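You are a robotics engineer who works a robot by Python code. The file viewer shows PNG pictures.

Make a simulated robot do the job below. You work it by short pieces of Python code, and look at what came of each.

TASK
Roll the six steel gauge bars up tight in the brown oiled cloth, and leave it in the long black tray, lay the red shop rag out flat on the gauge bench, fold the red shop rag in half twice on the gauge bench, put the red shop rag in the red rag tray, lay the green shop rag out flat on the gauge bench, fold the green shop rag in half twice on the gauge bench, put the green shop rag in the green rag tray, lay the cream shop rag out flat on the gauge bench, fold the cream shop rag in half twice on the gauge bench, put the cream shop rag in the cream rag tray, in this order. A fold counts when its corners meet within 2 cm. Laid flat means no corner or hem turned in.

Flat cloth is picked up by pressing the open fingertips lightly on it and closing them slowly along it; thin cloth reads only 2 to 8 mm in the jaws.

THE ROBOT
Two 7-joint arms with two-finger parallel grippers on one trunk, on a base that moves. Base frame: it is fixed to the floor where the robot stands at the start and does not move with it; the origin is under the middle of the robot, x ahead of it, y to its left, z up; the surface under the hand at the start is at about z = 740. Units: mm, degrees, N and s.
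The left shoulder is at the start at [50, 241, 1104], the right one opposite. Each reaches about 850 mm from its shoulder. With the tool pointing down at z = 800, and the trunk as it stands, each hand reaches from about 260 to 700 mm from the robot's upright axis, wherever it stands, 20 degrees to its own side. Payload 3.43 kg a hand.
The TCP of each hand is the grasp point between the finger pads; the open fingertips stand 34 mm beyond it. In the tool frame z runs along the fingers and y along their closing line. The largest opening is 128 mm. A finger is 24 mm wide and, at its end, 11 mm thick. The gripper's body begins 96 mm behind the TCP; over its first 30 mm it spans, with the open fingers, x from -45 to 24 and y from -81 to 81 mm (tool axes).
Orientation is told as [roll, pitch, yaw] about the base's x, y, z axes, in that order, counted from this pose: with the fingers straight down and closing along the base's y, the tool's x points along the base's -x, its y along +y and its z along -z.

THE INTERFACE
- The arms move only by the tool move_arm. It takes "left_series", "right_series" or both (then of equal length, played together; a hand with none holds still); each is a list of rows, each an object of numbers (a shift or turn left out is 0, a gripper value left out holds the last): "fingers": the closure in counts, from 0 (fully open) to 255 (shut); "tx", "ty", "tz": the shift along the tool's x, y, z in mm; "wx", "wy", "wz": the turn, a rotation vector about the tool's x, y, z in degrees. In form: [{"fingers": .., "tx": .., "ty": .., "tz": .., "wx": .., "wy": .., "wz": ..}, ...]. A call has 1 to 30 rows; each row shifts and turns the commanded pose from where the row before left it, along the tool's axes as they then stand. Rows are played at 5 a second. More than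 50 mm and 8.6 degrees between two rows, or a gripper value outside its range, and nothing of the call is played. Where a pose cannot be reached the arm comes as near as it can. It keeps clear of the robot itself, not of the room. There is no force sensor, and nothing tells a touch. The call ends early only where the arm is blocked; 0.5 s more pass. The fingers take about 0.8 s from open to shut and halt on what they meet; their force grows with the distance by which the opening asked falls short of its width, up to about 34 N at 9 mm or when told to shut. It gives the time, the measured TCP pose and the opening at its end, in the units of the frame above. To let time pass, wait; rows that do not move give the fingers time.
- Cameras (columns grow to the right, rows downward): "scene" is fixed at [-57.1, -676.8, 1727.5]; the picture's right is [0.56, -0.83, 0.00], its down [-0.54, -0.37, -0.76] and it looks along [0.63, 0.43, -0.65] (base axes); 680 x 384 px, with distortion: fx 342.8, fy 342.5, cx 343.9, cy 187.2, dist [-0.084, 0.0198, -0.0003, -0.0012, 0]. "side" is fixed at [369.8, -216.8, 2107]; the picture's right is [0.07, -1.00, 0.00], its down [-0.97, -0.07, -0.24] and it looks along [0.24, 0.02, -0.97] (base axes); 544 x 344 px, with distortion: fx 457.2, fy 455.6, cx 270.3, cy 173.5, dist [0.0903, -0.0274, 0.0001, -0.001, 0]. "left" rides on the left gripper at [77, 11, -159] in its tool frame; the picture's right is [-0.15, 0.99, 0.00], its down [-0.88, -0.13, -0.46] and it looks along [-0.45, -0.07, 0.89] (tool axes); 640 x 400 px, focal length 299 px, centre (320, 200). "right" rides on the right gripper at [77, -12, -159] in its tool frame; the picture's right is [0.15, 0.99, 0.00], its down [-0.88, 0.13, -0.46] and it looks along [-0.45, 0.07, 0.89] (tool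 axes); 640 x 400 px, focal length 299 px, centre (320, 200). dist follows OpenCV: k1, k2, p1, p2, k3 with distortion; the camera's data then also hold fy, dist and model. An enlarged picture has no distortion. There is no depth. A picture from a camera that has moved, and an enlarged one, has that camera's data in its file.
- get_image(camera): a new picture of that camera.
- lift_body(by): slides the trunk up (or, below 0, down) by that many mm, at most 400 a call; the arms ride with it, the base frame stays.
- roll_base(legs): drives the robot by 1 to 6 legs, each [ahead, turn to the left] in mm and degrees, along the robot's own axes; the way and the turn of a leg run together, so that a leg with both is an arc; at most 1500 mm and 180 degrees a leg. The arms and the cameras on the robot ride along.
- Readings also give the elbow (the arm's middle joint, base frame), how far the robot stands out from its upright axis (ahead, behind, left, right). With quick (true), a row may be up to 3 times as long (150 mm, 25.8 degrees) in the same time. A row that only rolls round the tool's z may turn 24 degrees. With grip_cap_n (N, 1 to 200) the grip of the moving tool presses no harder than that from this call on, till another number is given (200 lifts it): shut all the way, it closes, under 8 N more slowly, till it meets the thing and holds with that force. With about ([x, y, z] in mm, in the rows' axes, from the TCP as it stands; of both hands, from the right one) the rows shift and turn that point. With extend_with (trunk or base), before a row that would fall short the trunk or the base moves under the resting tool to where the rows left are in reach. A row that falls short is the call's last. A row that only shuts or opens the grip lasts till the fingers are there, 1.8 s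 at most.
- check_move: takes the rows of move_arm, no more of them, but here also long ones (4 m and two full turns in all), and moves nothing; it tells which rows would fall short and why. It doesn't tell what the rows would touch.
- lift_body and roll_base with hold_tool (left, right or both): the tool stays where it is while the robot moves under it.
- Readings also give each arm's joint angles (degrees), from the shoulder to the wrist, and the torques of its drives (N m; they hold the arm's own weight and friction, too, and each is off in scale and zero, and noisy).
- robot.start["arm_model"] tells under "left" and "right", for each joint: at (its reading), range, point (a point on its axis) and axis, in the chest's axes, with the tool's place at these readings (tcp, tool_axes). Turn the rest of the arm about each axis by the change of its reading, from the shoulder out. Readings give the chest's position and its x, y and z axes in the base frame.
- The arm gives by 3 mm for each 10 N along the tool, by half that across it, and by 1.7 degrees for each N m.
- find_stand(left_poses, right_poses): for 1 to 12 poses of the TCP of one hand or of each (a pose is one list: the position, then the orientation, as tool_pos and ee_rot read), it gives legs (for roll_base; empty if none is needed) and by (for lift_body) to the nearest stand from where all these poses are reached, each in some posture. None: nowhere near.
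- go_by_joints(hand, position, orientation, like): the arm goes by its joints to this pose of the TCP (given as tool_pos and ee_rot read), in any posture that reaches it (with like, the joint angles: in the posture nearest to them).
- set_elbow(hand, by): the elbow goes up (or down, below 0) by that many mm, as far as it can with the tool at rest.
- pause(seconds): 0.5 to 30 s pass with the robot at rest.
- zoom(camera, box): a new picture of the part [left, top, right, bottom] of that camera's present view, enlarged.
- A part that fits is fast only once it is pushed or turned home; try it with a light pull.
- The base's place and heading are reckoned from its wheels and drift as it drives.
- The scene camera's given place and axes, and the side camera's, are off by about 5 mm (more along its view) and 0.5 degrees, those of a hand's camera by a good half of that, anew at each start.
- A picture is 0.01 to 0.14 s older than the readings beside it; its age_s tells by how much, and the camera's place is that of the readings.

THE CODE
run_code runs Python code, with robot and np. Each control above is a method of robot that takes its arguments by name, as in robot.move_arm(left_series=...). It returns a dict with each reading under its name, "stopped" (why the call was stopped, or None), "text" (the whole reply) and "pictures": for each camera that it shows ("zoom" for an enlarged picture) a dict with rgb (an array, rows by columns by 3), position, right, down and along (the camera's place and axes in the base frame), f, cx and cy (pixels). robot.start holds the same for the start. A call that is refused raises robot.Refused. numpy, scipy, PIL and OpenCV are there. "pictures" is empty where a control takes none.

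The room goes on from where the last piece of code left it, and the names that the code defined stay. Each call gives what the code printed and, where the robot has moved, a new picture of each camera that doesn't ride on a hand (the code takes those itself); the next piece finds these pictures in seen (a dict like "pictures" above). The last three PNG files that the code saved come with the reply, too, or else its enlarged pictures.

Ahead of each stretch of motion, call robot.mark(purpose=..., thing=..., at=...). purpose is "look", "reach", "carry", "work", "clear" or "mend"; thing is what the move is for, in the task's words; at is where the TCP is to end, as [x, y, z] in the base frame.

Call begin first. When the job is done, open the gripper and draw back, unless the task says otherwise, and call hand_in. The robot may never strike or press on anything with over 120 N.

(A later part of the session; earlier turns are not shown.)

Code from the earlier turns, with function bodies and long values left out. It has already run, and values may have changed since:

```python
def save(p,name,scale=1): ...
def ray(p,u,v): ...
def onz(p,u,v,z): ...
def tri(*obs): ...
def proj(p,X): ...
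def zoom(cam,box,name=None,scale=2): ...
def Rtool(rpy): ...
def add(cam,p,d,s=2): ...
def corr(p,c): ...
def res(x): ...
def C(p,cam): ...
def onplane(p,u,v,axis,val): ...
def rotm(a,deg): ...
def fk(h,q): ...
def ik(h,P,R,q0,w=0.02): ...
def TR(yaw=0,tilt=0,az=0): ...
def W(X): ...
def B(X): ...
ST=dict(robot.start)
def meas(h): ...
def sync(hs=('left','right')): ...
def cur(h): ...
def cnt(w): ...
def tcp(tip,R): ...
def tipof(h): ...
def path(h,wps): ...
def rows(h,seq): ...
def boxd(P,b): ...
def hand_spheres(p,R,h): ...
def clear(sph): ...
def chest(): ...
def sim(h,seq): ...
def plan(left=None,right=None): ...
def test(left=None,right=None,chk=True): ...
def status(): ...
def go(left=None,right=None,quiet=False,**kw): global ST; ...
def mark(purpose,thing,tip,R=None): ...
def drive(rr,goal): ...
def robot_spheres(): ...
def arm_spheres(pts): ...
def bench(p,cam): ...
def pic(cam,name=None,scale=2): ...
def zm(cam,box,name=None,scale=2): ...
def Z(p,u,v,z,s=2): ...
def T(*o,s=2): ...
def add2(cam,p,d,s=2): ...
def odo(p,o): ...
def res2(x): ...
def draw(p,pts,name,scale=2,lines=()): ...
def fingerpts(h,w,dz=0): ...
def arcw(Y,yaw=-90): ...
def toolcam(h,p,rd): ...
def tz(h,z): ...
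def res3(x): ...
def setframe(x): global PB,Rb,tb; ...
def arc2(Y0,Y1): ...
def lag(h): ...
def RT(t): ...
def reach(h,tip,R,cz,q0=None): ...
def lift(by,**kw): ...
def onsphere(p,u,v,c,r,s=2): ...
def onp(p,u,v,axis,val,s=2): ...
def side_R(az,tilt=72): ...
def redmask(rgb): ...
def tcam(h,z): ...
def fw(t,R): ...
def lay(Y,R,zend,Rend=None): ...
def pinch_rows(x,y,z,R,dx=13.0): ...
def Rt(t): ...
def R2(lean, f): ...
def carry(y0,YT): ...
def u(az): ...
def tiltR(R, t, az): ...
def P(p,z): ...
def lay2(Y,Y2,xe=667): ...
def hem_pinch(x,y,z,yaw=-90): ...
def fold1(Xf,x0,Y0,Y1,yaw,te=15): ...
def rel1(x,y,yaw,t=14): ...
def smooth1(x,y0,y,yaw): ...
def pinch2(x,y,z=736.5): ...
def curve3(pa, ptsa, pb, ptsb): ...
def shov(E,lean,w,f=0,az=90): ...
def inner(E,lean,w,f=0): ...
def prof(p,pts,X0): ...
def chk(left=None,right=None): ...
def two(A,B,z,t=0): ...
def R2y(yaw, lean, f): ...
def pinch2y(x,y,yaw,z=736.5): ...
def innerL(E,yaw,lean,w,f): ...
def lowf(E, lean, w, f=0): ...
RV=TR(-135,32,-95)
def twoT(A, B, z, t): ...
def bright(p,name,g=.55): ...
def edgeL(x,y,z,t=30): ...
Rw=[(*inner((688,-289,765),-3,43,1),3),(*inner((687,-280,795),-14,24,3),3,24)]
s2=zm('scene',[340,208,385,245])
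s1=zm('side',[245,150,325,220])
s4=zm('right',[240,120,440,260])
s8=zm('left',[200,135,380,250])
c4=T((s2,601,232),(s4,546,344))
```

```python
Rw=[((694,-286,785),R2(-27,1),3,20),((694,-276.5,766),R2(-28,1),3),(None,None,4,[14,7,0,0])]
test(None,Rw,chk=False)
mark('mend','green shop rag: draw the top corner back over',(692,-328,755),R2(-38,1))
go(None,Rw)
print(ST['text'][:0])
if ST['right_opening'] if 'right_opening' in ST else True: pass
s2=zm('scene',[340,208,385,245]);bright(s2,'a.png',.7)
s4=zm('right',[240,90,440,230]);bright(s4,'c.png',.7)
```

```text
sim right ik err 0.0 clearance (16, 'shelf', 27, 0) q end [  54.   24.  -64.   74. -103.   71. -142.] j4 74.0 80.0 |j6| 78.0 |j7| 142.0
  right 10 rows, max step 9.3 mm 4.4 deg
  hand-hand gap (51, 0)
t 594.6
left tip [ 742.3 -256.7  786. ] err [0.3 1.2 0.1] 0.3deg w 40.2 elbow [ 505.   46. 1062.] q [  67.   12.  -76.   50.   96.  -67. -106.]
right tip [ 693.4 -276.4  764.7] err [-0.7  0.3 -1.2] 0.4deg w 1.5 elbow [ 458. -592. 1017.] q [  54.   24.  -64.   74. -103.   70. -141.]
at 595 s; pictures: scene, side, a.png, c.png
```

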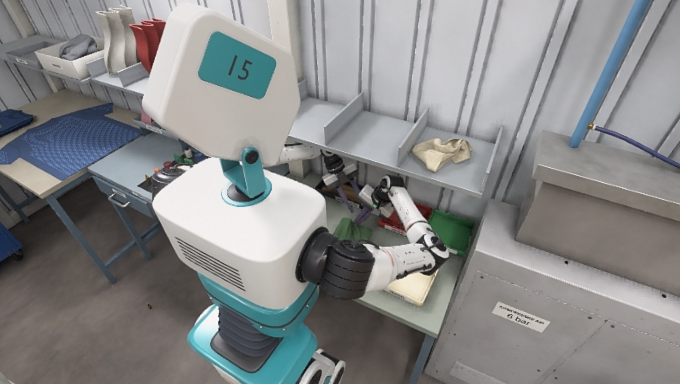

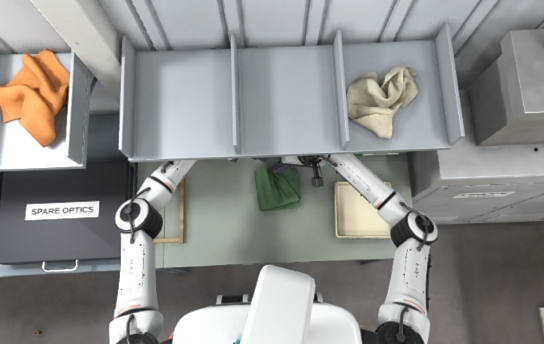

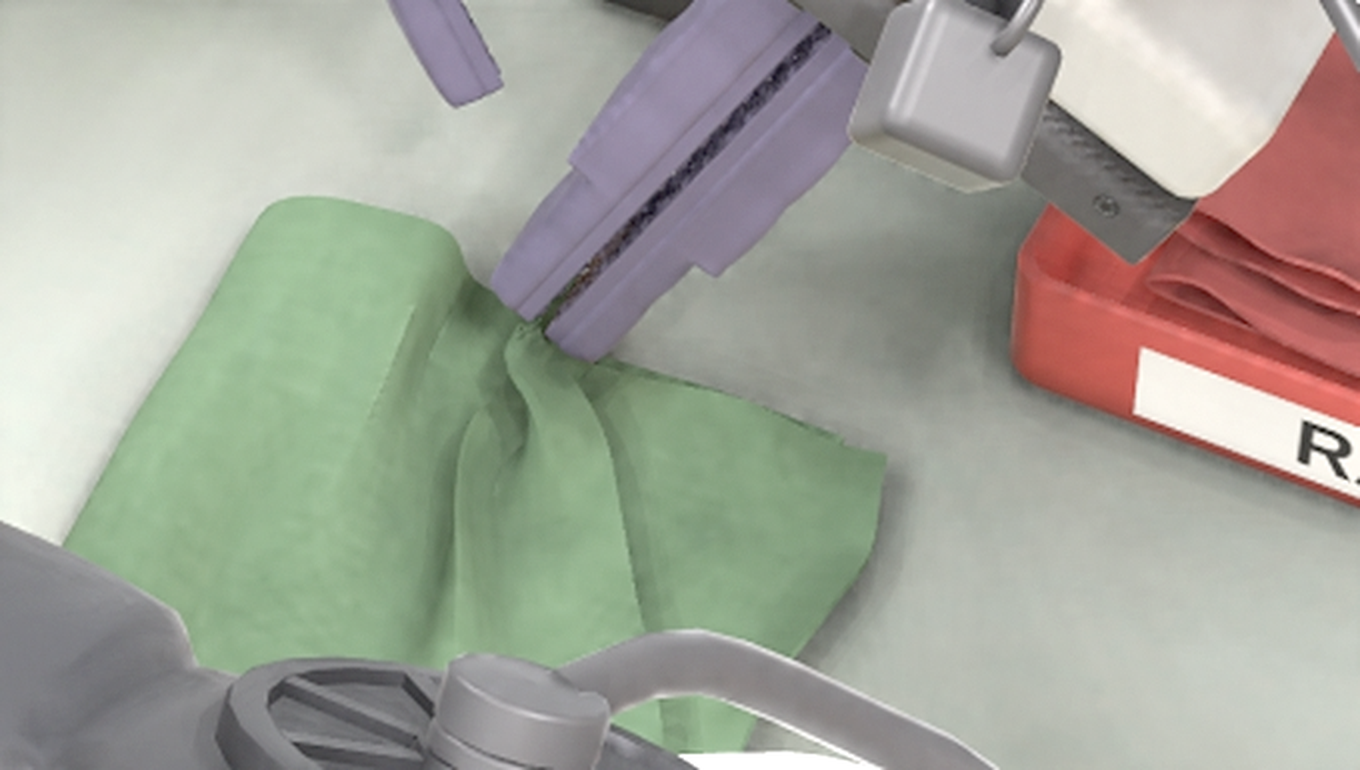

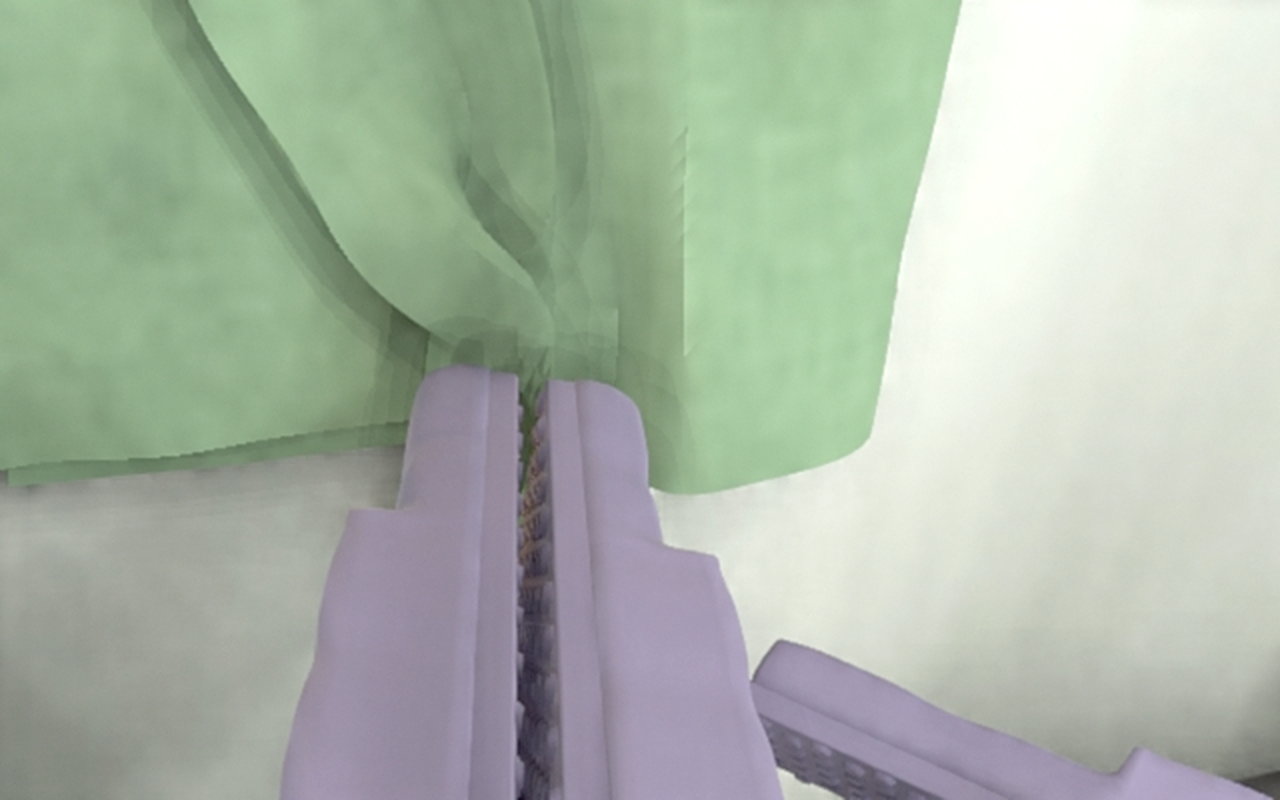

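```python
Rw=[((692,-297,771),R2(-32,1),4),((689,-326,758),R2(-38,1),6)]
go(None,Rw)
s2=zm('scene',[340,208,385,245]);bright(s2,'a.png',.7)
s1=zm('side',[245,150,325,220]);bright(s1,'b.png',.7)
s8=zm('left',[200,135,380,250]);bright(s8,'c.png',.7)
```

```text
t 596.9
left tip [ 742.3 -256.7  786. ] err [0.3 1.2 0.1] 0.3deg w 40.2 elbow [ 505.   46. 1062.] q [  67.   12.  -76.   50.   96.  -67. -106.]
right tip [ 688.2 -324.8  758.9] err [-0.8  1.3  1. ] 0.3deg w 1.5 elbow [ 422. -630. 1002.] q [  46.   32.  -56.   73.  -92.   68. -157.]
at 597 s; pictures: scene, side, a.png, b.png, c.png
```

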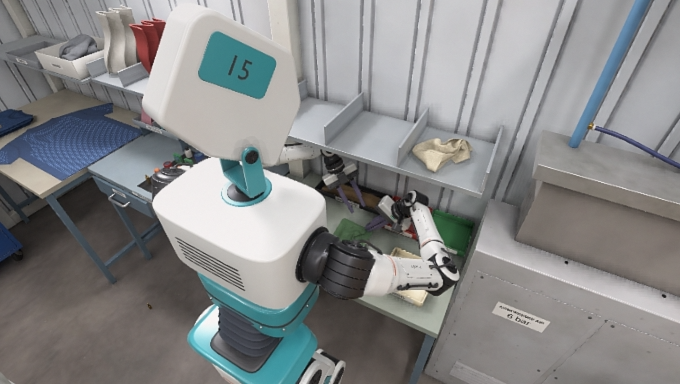

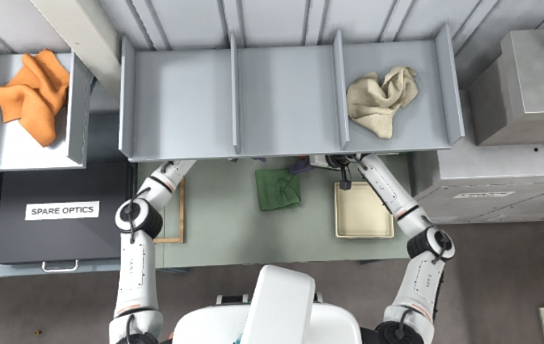

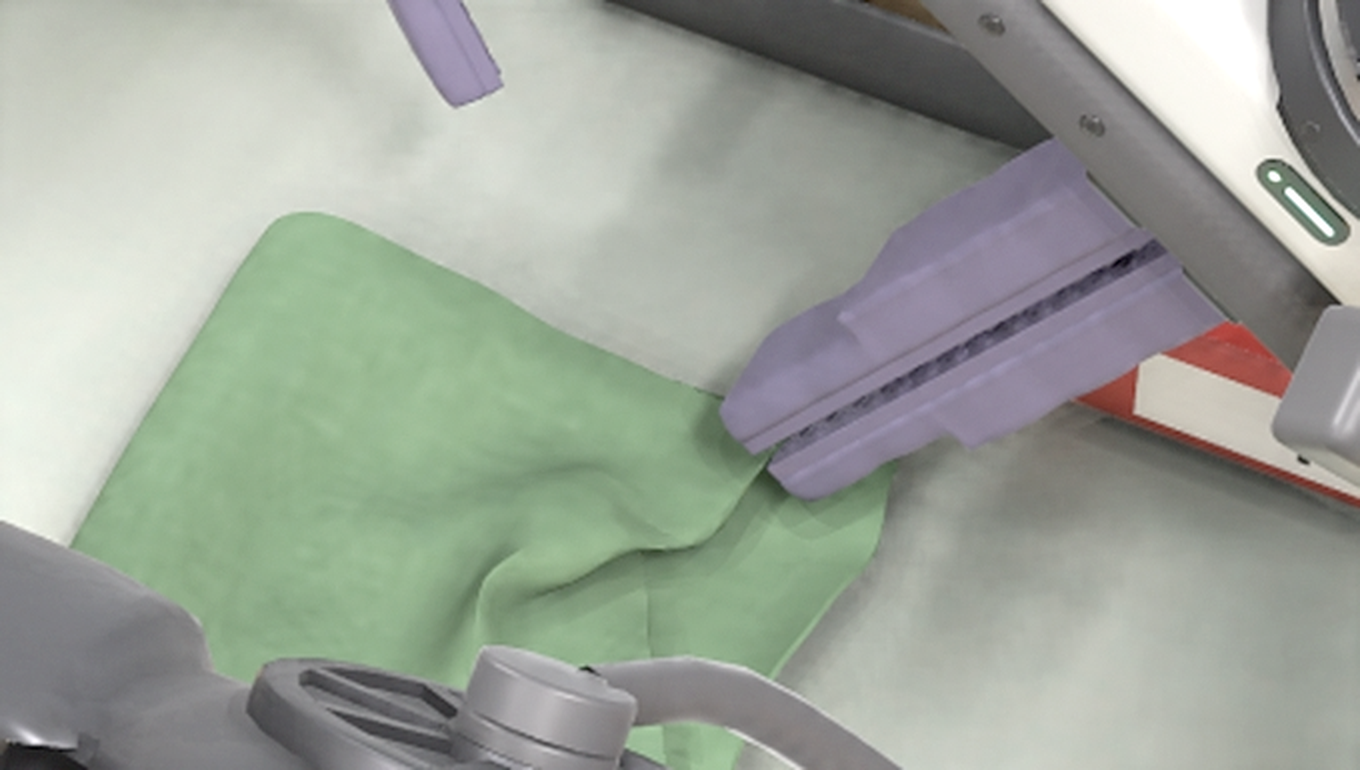

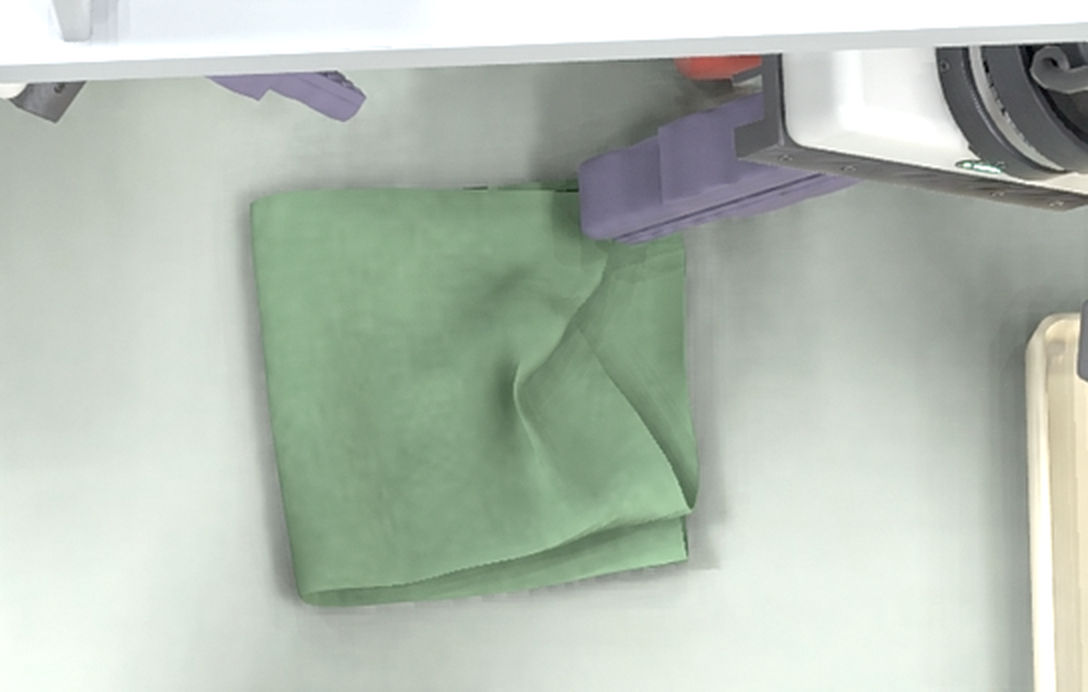

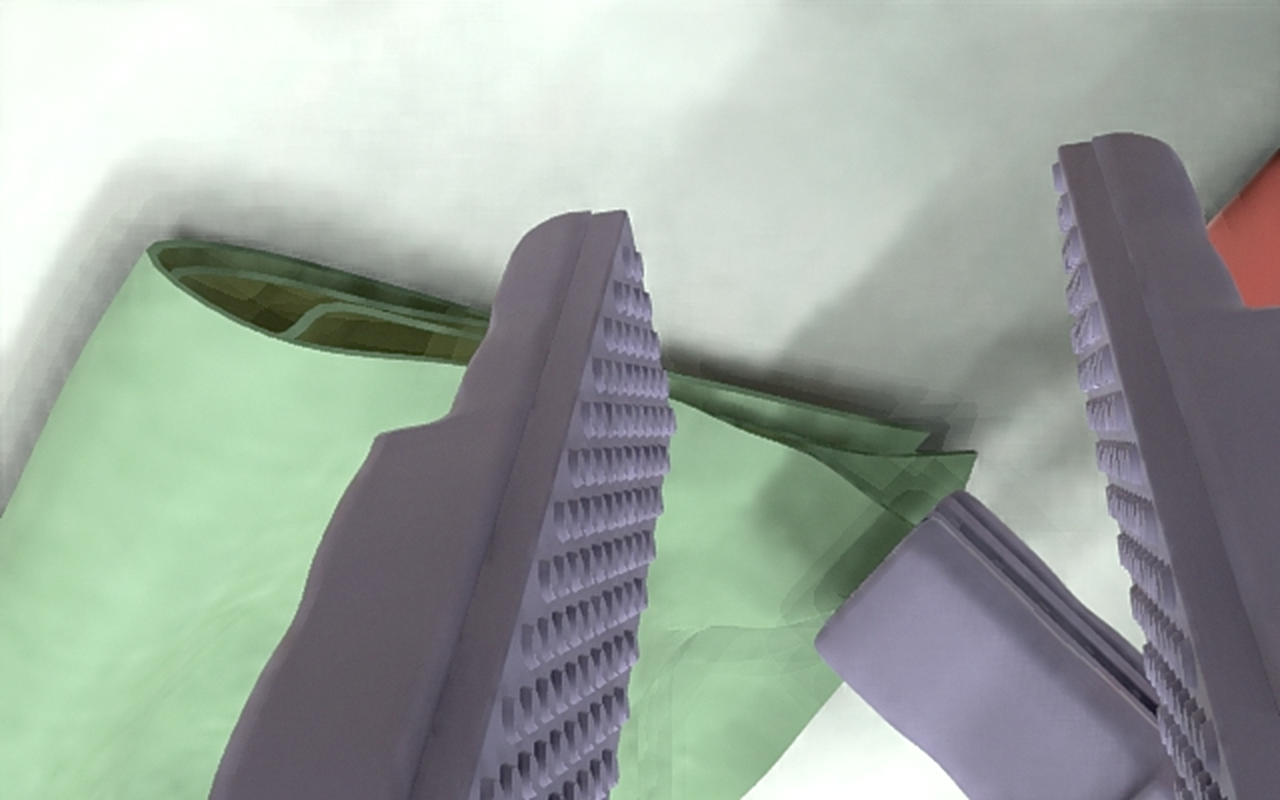

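```python
Rw=[((689,-327,754),R2(-38,1),2),((689,-326,756.5),R2(-38,1),2,[7,11]),((689,-338,776),R2(-35,1),3),
 (*inner((650,-292,785),-14,22,4),5,22),(*inner((636,-284,768),-2,22,2),3),(*inner((636,-284,742),0,22,1),4),(None,None,1,27),(*inner((634,-284,742),0,46,1),4,[32,37,42,46]),(None,None,1),(*inner((634,-285,766),-3,46,2),3),(*inner((620,-370,790),-24,24,8),5,24)]
test(None,Rw)
mark('mend','green shop rag: smooth the top layer',*inner((634,-284,742),0,46,1))
go(None,Rw)
s4=pic('right');bright(s4,'a.png',.8)
s1=zm('side',[245,150,325,220]);bright(s1,'b.png',.7)
s8=zm('left',[200,135,380,250]);bright(s8,'c.png',.7)
```

```text
sim right ik err 0.0 clearance (18, 'shelf', 8, 12) q end [  46.   49.  -62.  106. -108.   67. -135.] j4 72.0 106.0 |j6| 90.0 |j7| 158.0
  right 33 rows, max step 23.6 mm 4.4 deg
  hand-hand gap (62, 18)
   every row is in reach
t 606.9
left tip [ 741.7 -256.8  786.7] err [-0.4  1.1  0.8] 0.5deg w 40.2 elbow [ 505.   46. 1062.] q [  67.   12.  -76.   50.   96.  -67. -106.]
right tip [ 620.5 -380.8  788.6] err [-0.3  0.3  3.5] 0.5deg w 24.1 elbow [ 380. -707. 1041.] q [  47.   50.  -63.  106. -108.   67. -134.]
at 607 s; pictures: scene, side, a.png, b.png, c.png
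```

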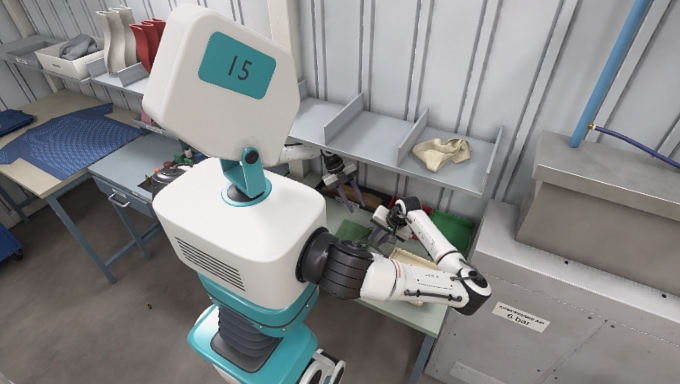

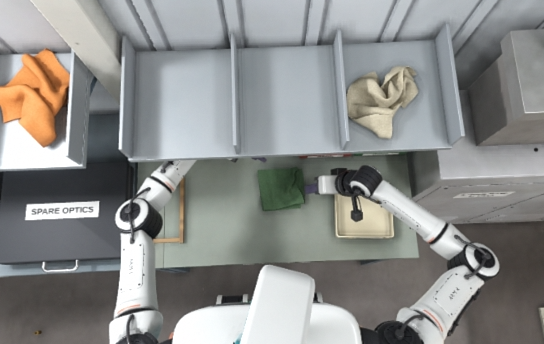

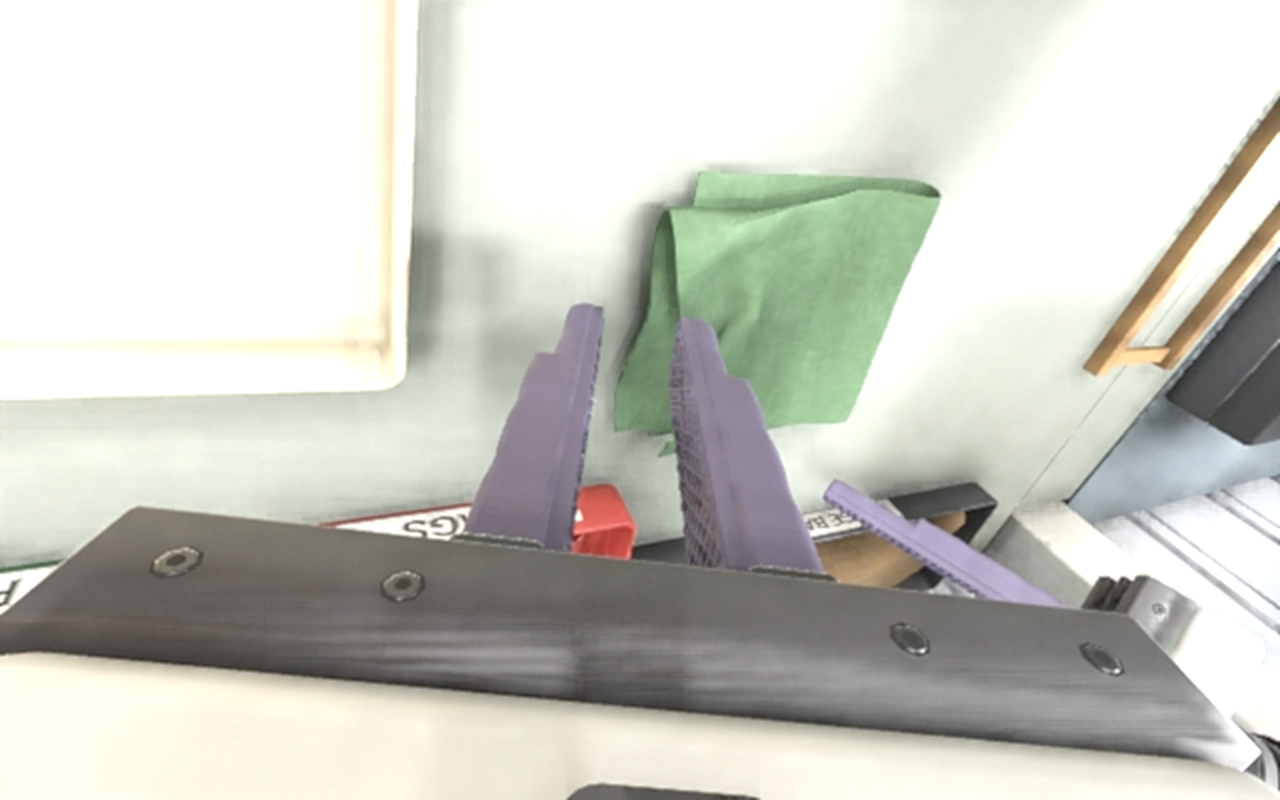

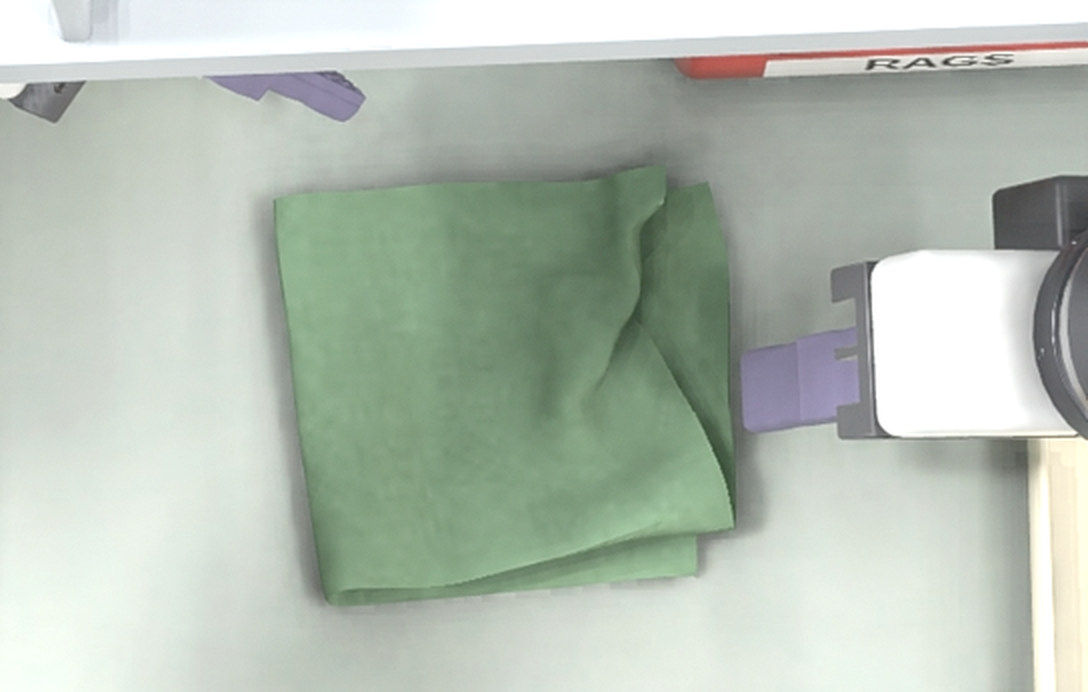

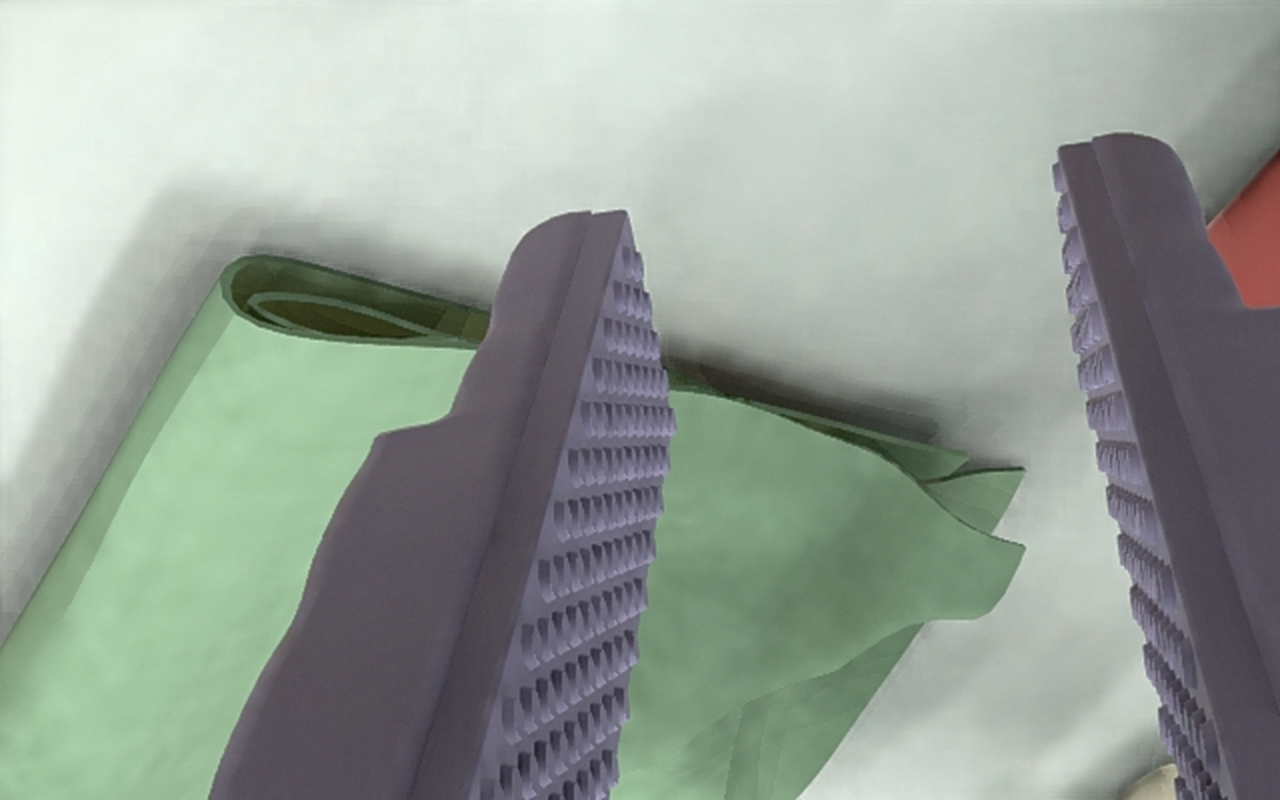

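```python
print('c4',T((s1,665,167),(s8,1024,547)),'c3',T((s1,709,183),(s8,1024,468)),'c2',Z(s8,968,456,743.5),'near',T((s1,734,528),(s4,668,210)),'low',T((s1,696,575),(s4,701,172)))
Rw=[((640,-420,800),R2(-26,8),4),(None,None,20)]
Lw=[(*twoT((690,-318),(606,-322),790,17),9,73),(*twoT((690,-322),(605,-326),762,16),3),(*twoT((690,-324),(604,-328),743,16),3),(*twoT((689,-313),(590,-316),743,16),5,[76,79,82,85,88]),(None,None,1),(*twoT((689,-312),(590,-315),775,18),3)]
test(Lw,Rw)
```

```text
c4 (array([ 699. , -343.6,  762.7]), array([1., 1.])) c3 (array([ 698.6, -358.5,  742. ]), array([1.1, 1.1])) c2 [ 697.9 -343.4  743.5] near (array([ 587.5, -360.5,  748.6]), array([0., 0.])) low (array([ 573.9, -348.3,  744.5]), array([0., 0.]))
 sim left ik err 0.0 clearance (10, 'shelf', 27, 8) q end [ 68.   9. -87.  76.  76. -68. -22.] j4 54.0 76.0 |j6| 70.0 |j7| 97.0
 sim right ik err 0.0 clearance (29, 'shelf', 8, 3) q end [  47.   53.  -60.  101.  -99.   67. -144.] j4 101.0 105.0 |j6| 67.0 |j7| 144.0
  left 24 rows, max step 18.5 mm 5.5 deg
  right 24 rows, max step 15.7 mm 0.5 deg
  hand-hand gap (69, 10)
   every row is in reach
at 607 s; pictures: scene, side
```

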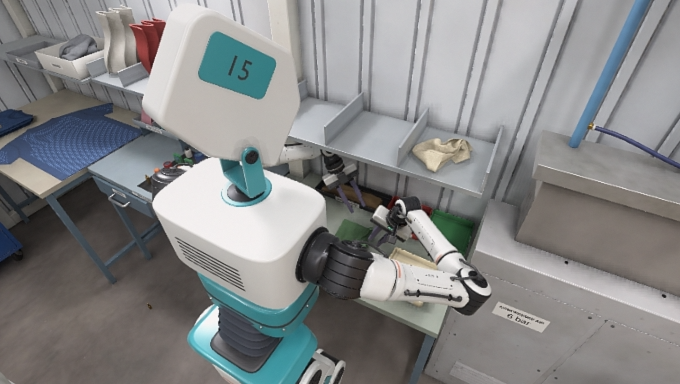

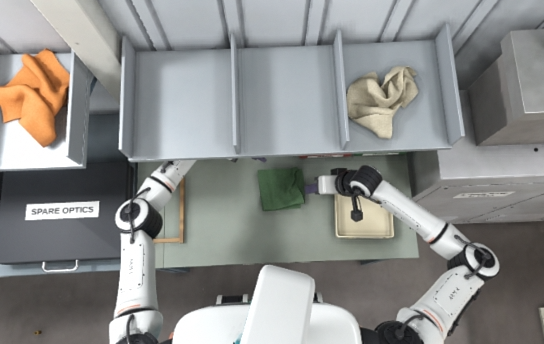

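```python
Rw=[((635,-415,792),R2(-26,8),4),(None,None,20)]
Lw=[(*twoT((690,-318),(606,-322),781,20),9,73),(*twoT((690,-322),(605,-326),762,16),3),(*twoT((690,-324),(604,-328),743,16),3),(*twoT((689,-313),(590,-316),743,16),5,[76,79,82,85,88]),(None,None,1),(*twoT((689,-310),(590,-313),776,21),3)]
mark('work','green shop rag: press the second fold flat',*twoT((689,-313),(590,-316),743,16))
go(Lw,Rw)
s4=zm('right',[320,70,500,230]);bright(s4,'a.png',.8)
s1=zm('side',[245,150,325,220]);bright(s1,'b.png',.7)
s2=zm('scene',[340,208,385,245]);bright(s2,'c.png',.7)
```

```text
t 612.2
left tip [ 641.2 -323.1  777. ] err [ 1.3 -0.6  1.1] 0.4deg w 87.9 elbow [ 505.   42. 1070.] q [ 69.  12. -88.  78.  78. -64. -22.]
right tip [ 634.1 -415.   792.5] err [-1.   0.1  0.6] 0.4deg w 24.1 elbow [ 367. -724. 1052.] q [  47.   53.  -61.  102. -100.   66. -143.]
at 612 s; pictures: scene, side, a.png, b.png, c.png
```

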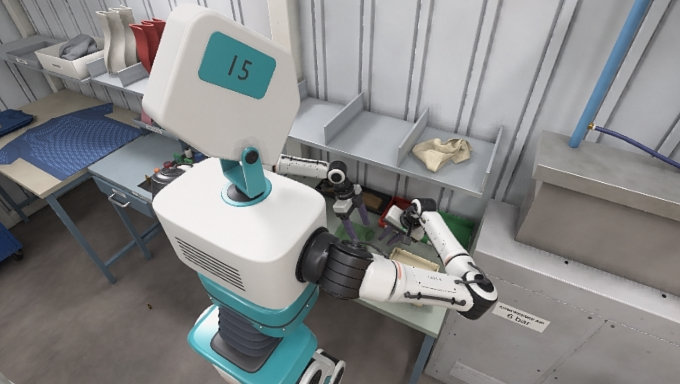

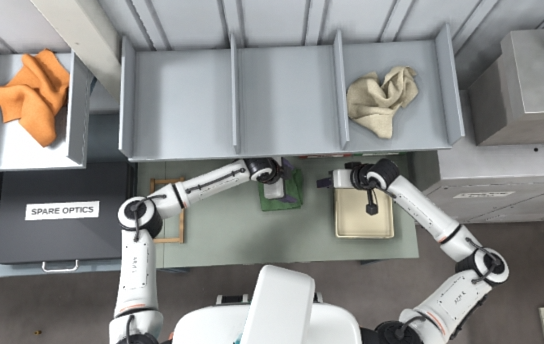

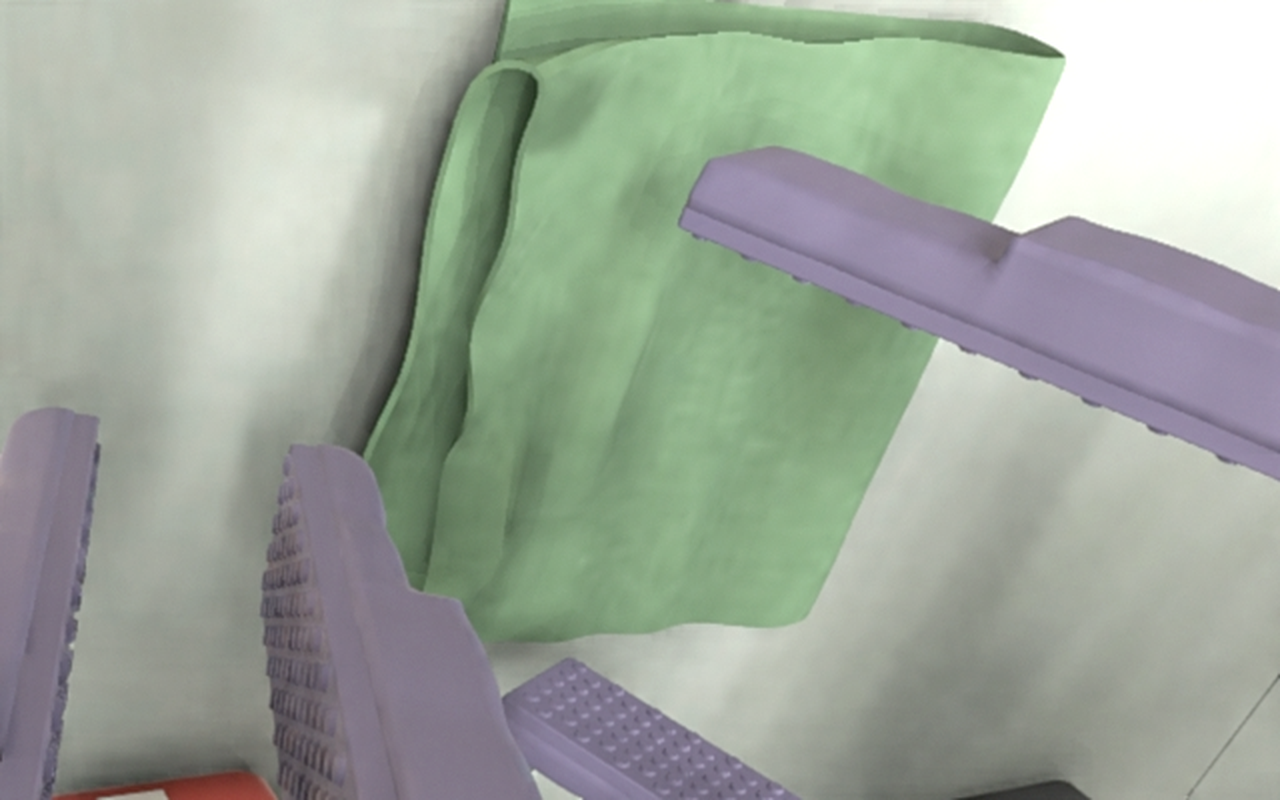

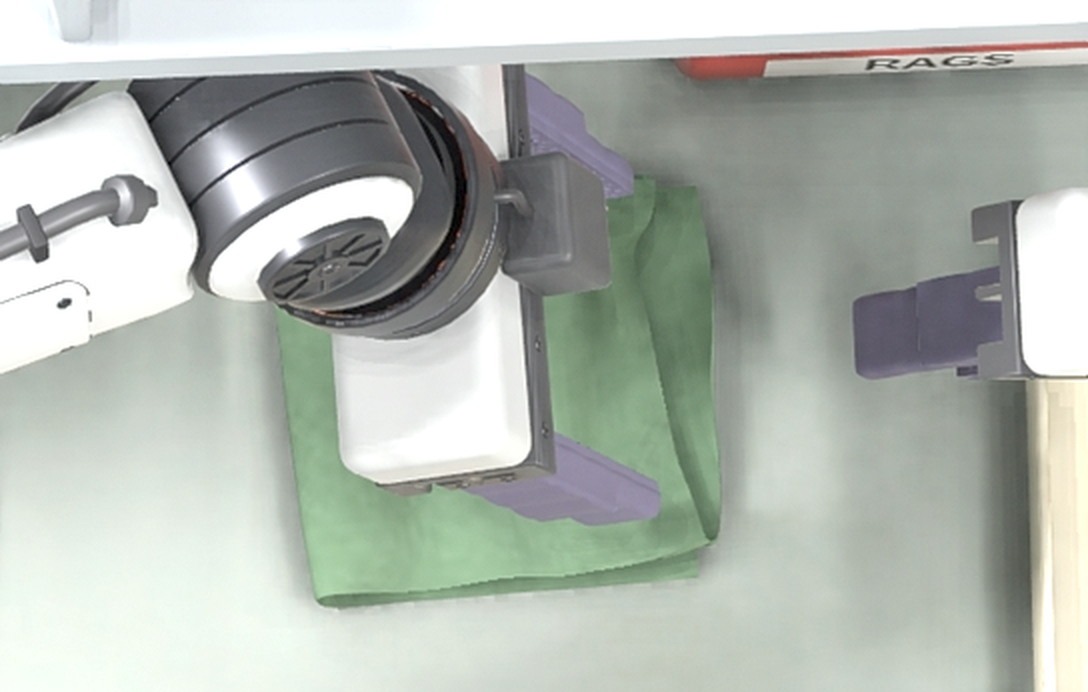

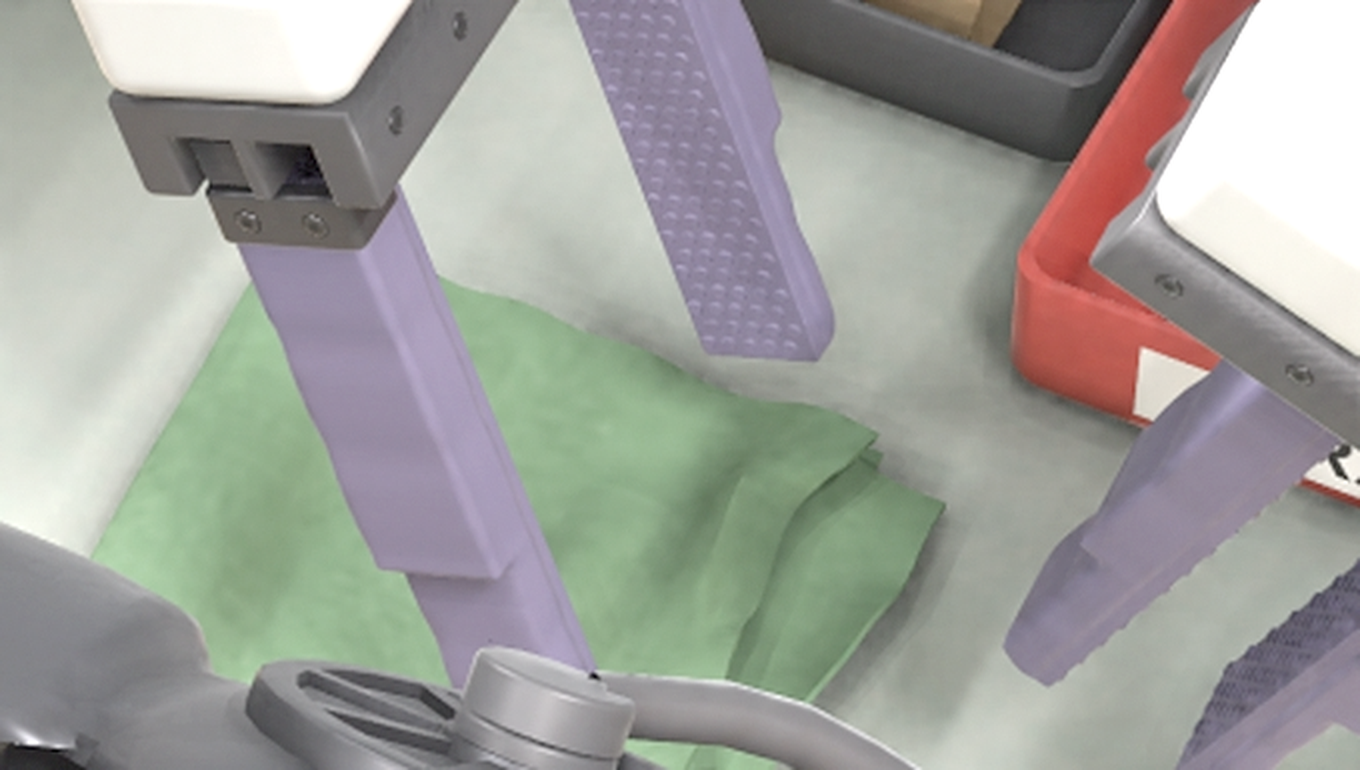

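```python
sa=zm('side',[285,163,305,179]);bright(sa,'a.png',.7)
sb=zm('scene',[363,222,376,236]);bright(sb,'b.png',.7)
print('c4',T((s1,654,178),(s2,877,434)),'c3',T((s1,695,187),(s2,945,506)),'c2',Z(s2,883,456,743.5),'near',T((s1,712,543),(s4,510,62)),'low',Z(s1,698,575,743))
```

```text
c4 (array([ 698.5, -340.9,  754.2]), array([0.2, 0.2])) c3 (array([ 698.6, -354.9,  741.6]), array([0.2, 0.2])) c2 [ 703.  -340.4  743.5] near (array([ 581.4, -353. ,  755.3]), array([0.4, 0.4])) low [ 574.1 -349.   743. ]
at 612 s; pictures: a.png, b.png
```

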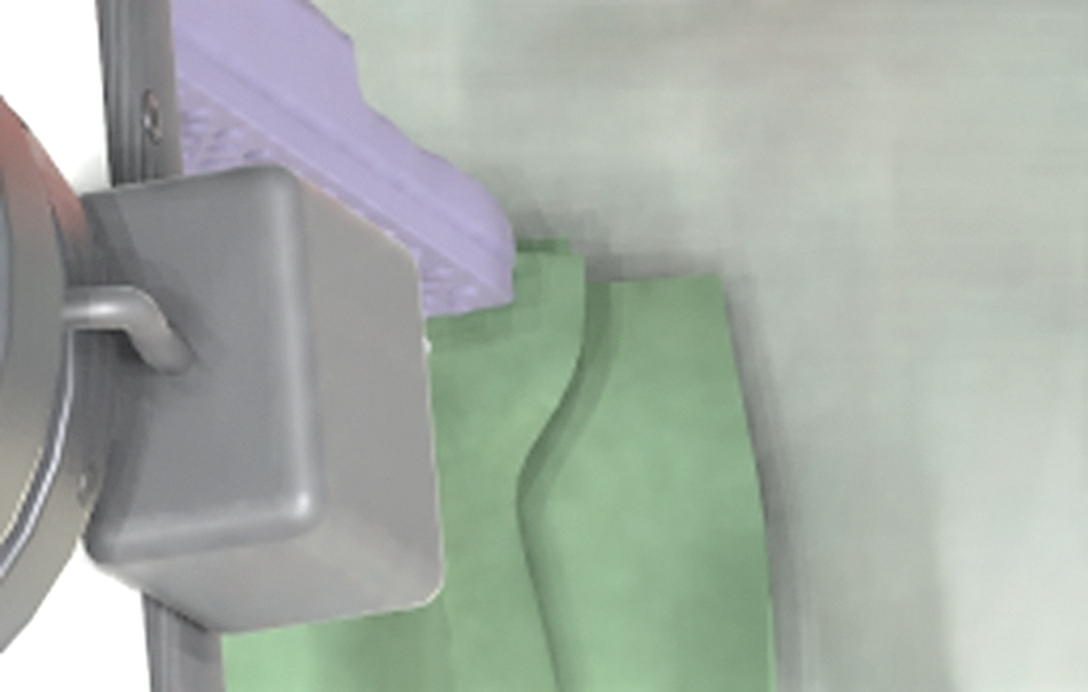

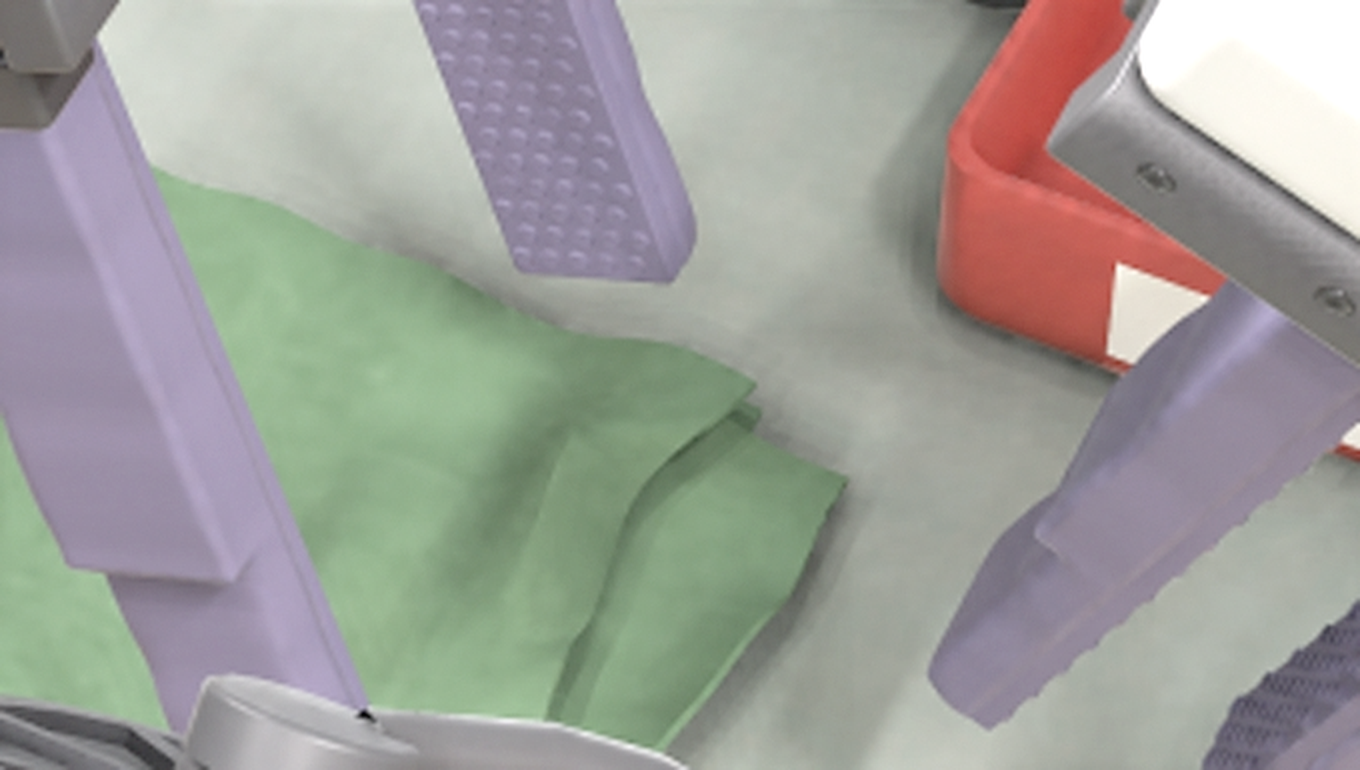

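```python
Lw=[(*twoT((690,-326),(591,-322),762,20),2),(*twoT((690,-329),(591,-324),749.5,20),3),(*twoT((690,-337),(591,-324),749.5,20),3),(*twoT((690,-337),(591,-324),772,21),2),((742,-262,786),RV,8,40)]
test(Lw,None)
```

```text
 sim left ik err 0.0 clearance (17, 'shelf', 24, 16) q end [  67.   12.  -76.   49.   97.  -67. -107.] j4 49.0 75.0 |j6| 67.0 |j7| 107.0
  left 18 rows, max step 23.6 mm 4.9 deg
  hand-hand gap (70, 8)
   every row is in reach
at 612 s; pictures: scene, side
```

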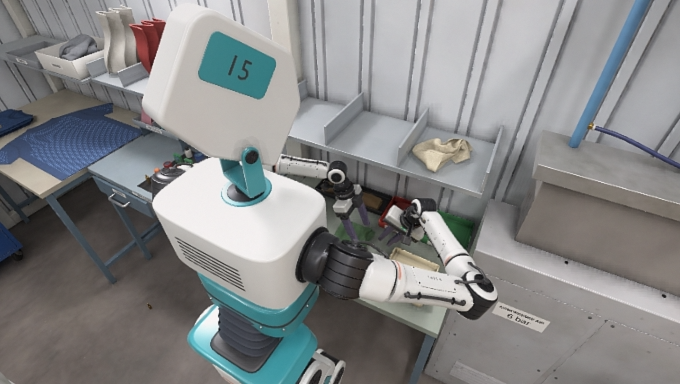

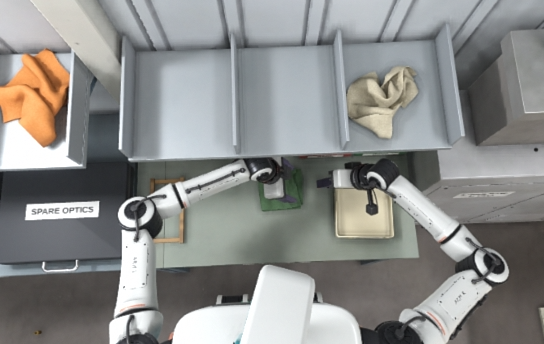

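```python
Lw=[(*twoT((690,-326),(591,-322),762,20),2),(*twoT((690,-329),(591,-324),749.5,20),3),(*twoT((690,-337),(591,-324),749.5,20),3),(*twoT((690,-337),(591,-324),772,21),2)]
mark('work','green shop rag: square the top corner',*twoT((690,-337),(591,-324),749.5,20))
go(Lw,None,quiet=True)
Lw=[((600,-230,800),TR(-90,22,-80),4,60),((530,-40,850),TR(-90,14,-40),7,35)]
test(Lw,None,chk=False)
mark('clear','green shop rag',(530,-40,850),TR(-90,14,-40))
go(Lw,None)
s1=zm('side',[245,150,325,220]);bright(s1,'a.png',.7)
sa=zm('side',[285,163,305,179]);bright(sa,'b.png',.7)
sb=zm('scene',[363,222,376,236]);bright(sb,'c.png',.7)
```

```text
sim left ik err 0.0 clearance (28, 'shelf', 27, 0) q end [ 74.  67. -89. 135.  69. -73. -19.] j4 79.0 135.0 |j6| 73.0 |j7| 31.0
  left 11 rows, max step 35.9 mm 2.3 deg
  hand-hand gap (90, 0)
t 617.0
left tip [530.  -38.  852.3] err [-0.2  1.7  2.3] 0.5deg w 35.2 elbow [ 362.  276. 1146.] q [ 76.  66. -90. 136.  69. -73. -18.]
right tip [ 634.  -415.   792.3] err [-1.1  0.2  0.4] 0.4deg w 24.1 elbow [ 365. -719. 1051.] q [  47.   53.  -60.  102. -100.   66. -143.]
at 617 s; pictures: scene, side, a.png, b.png, c.png
```

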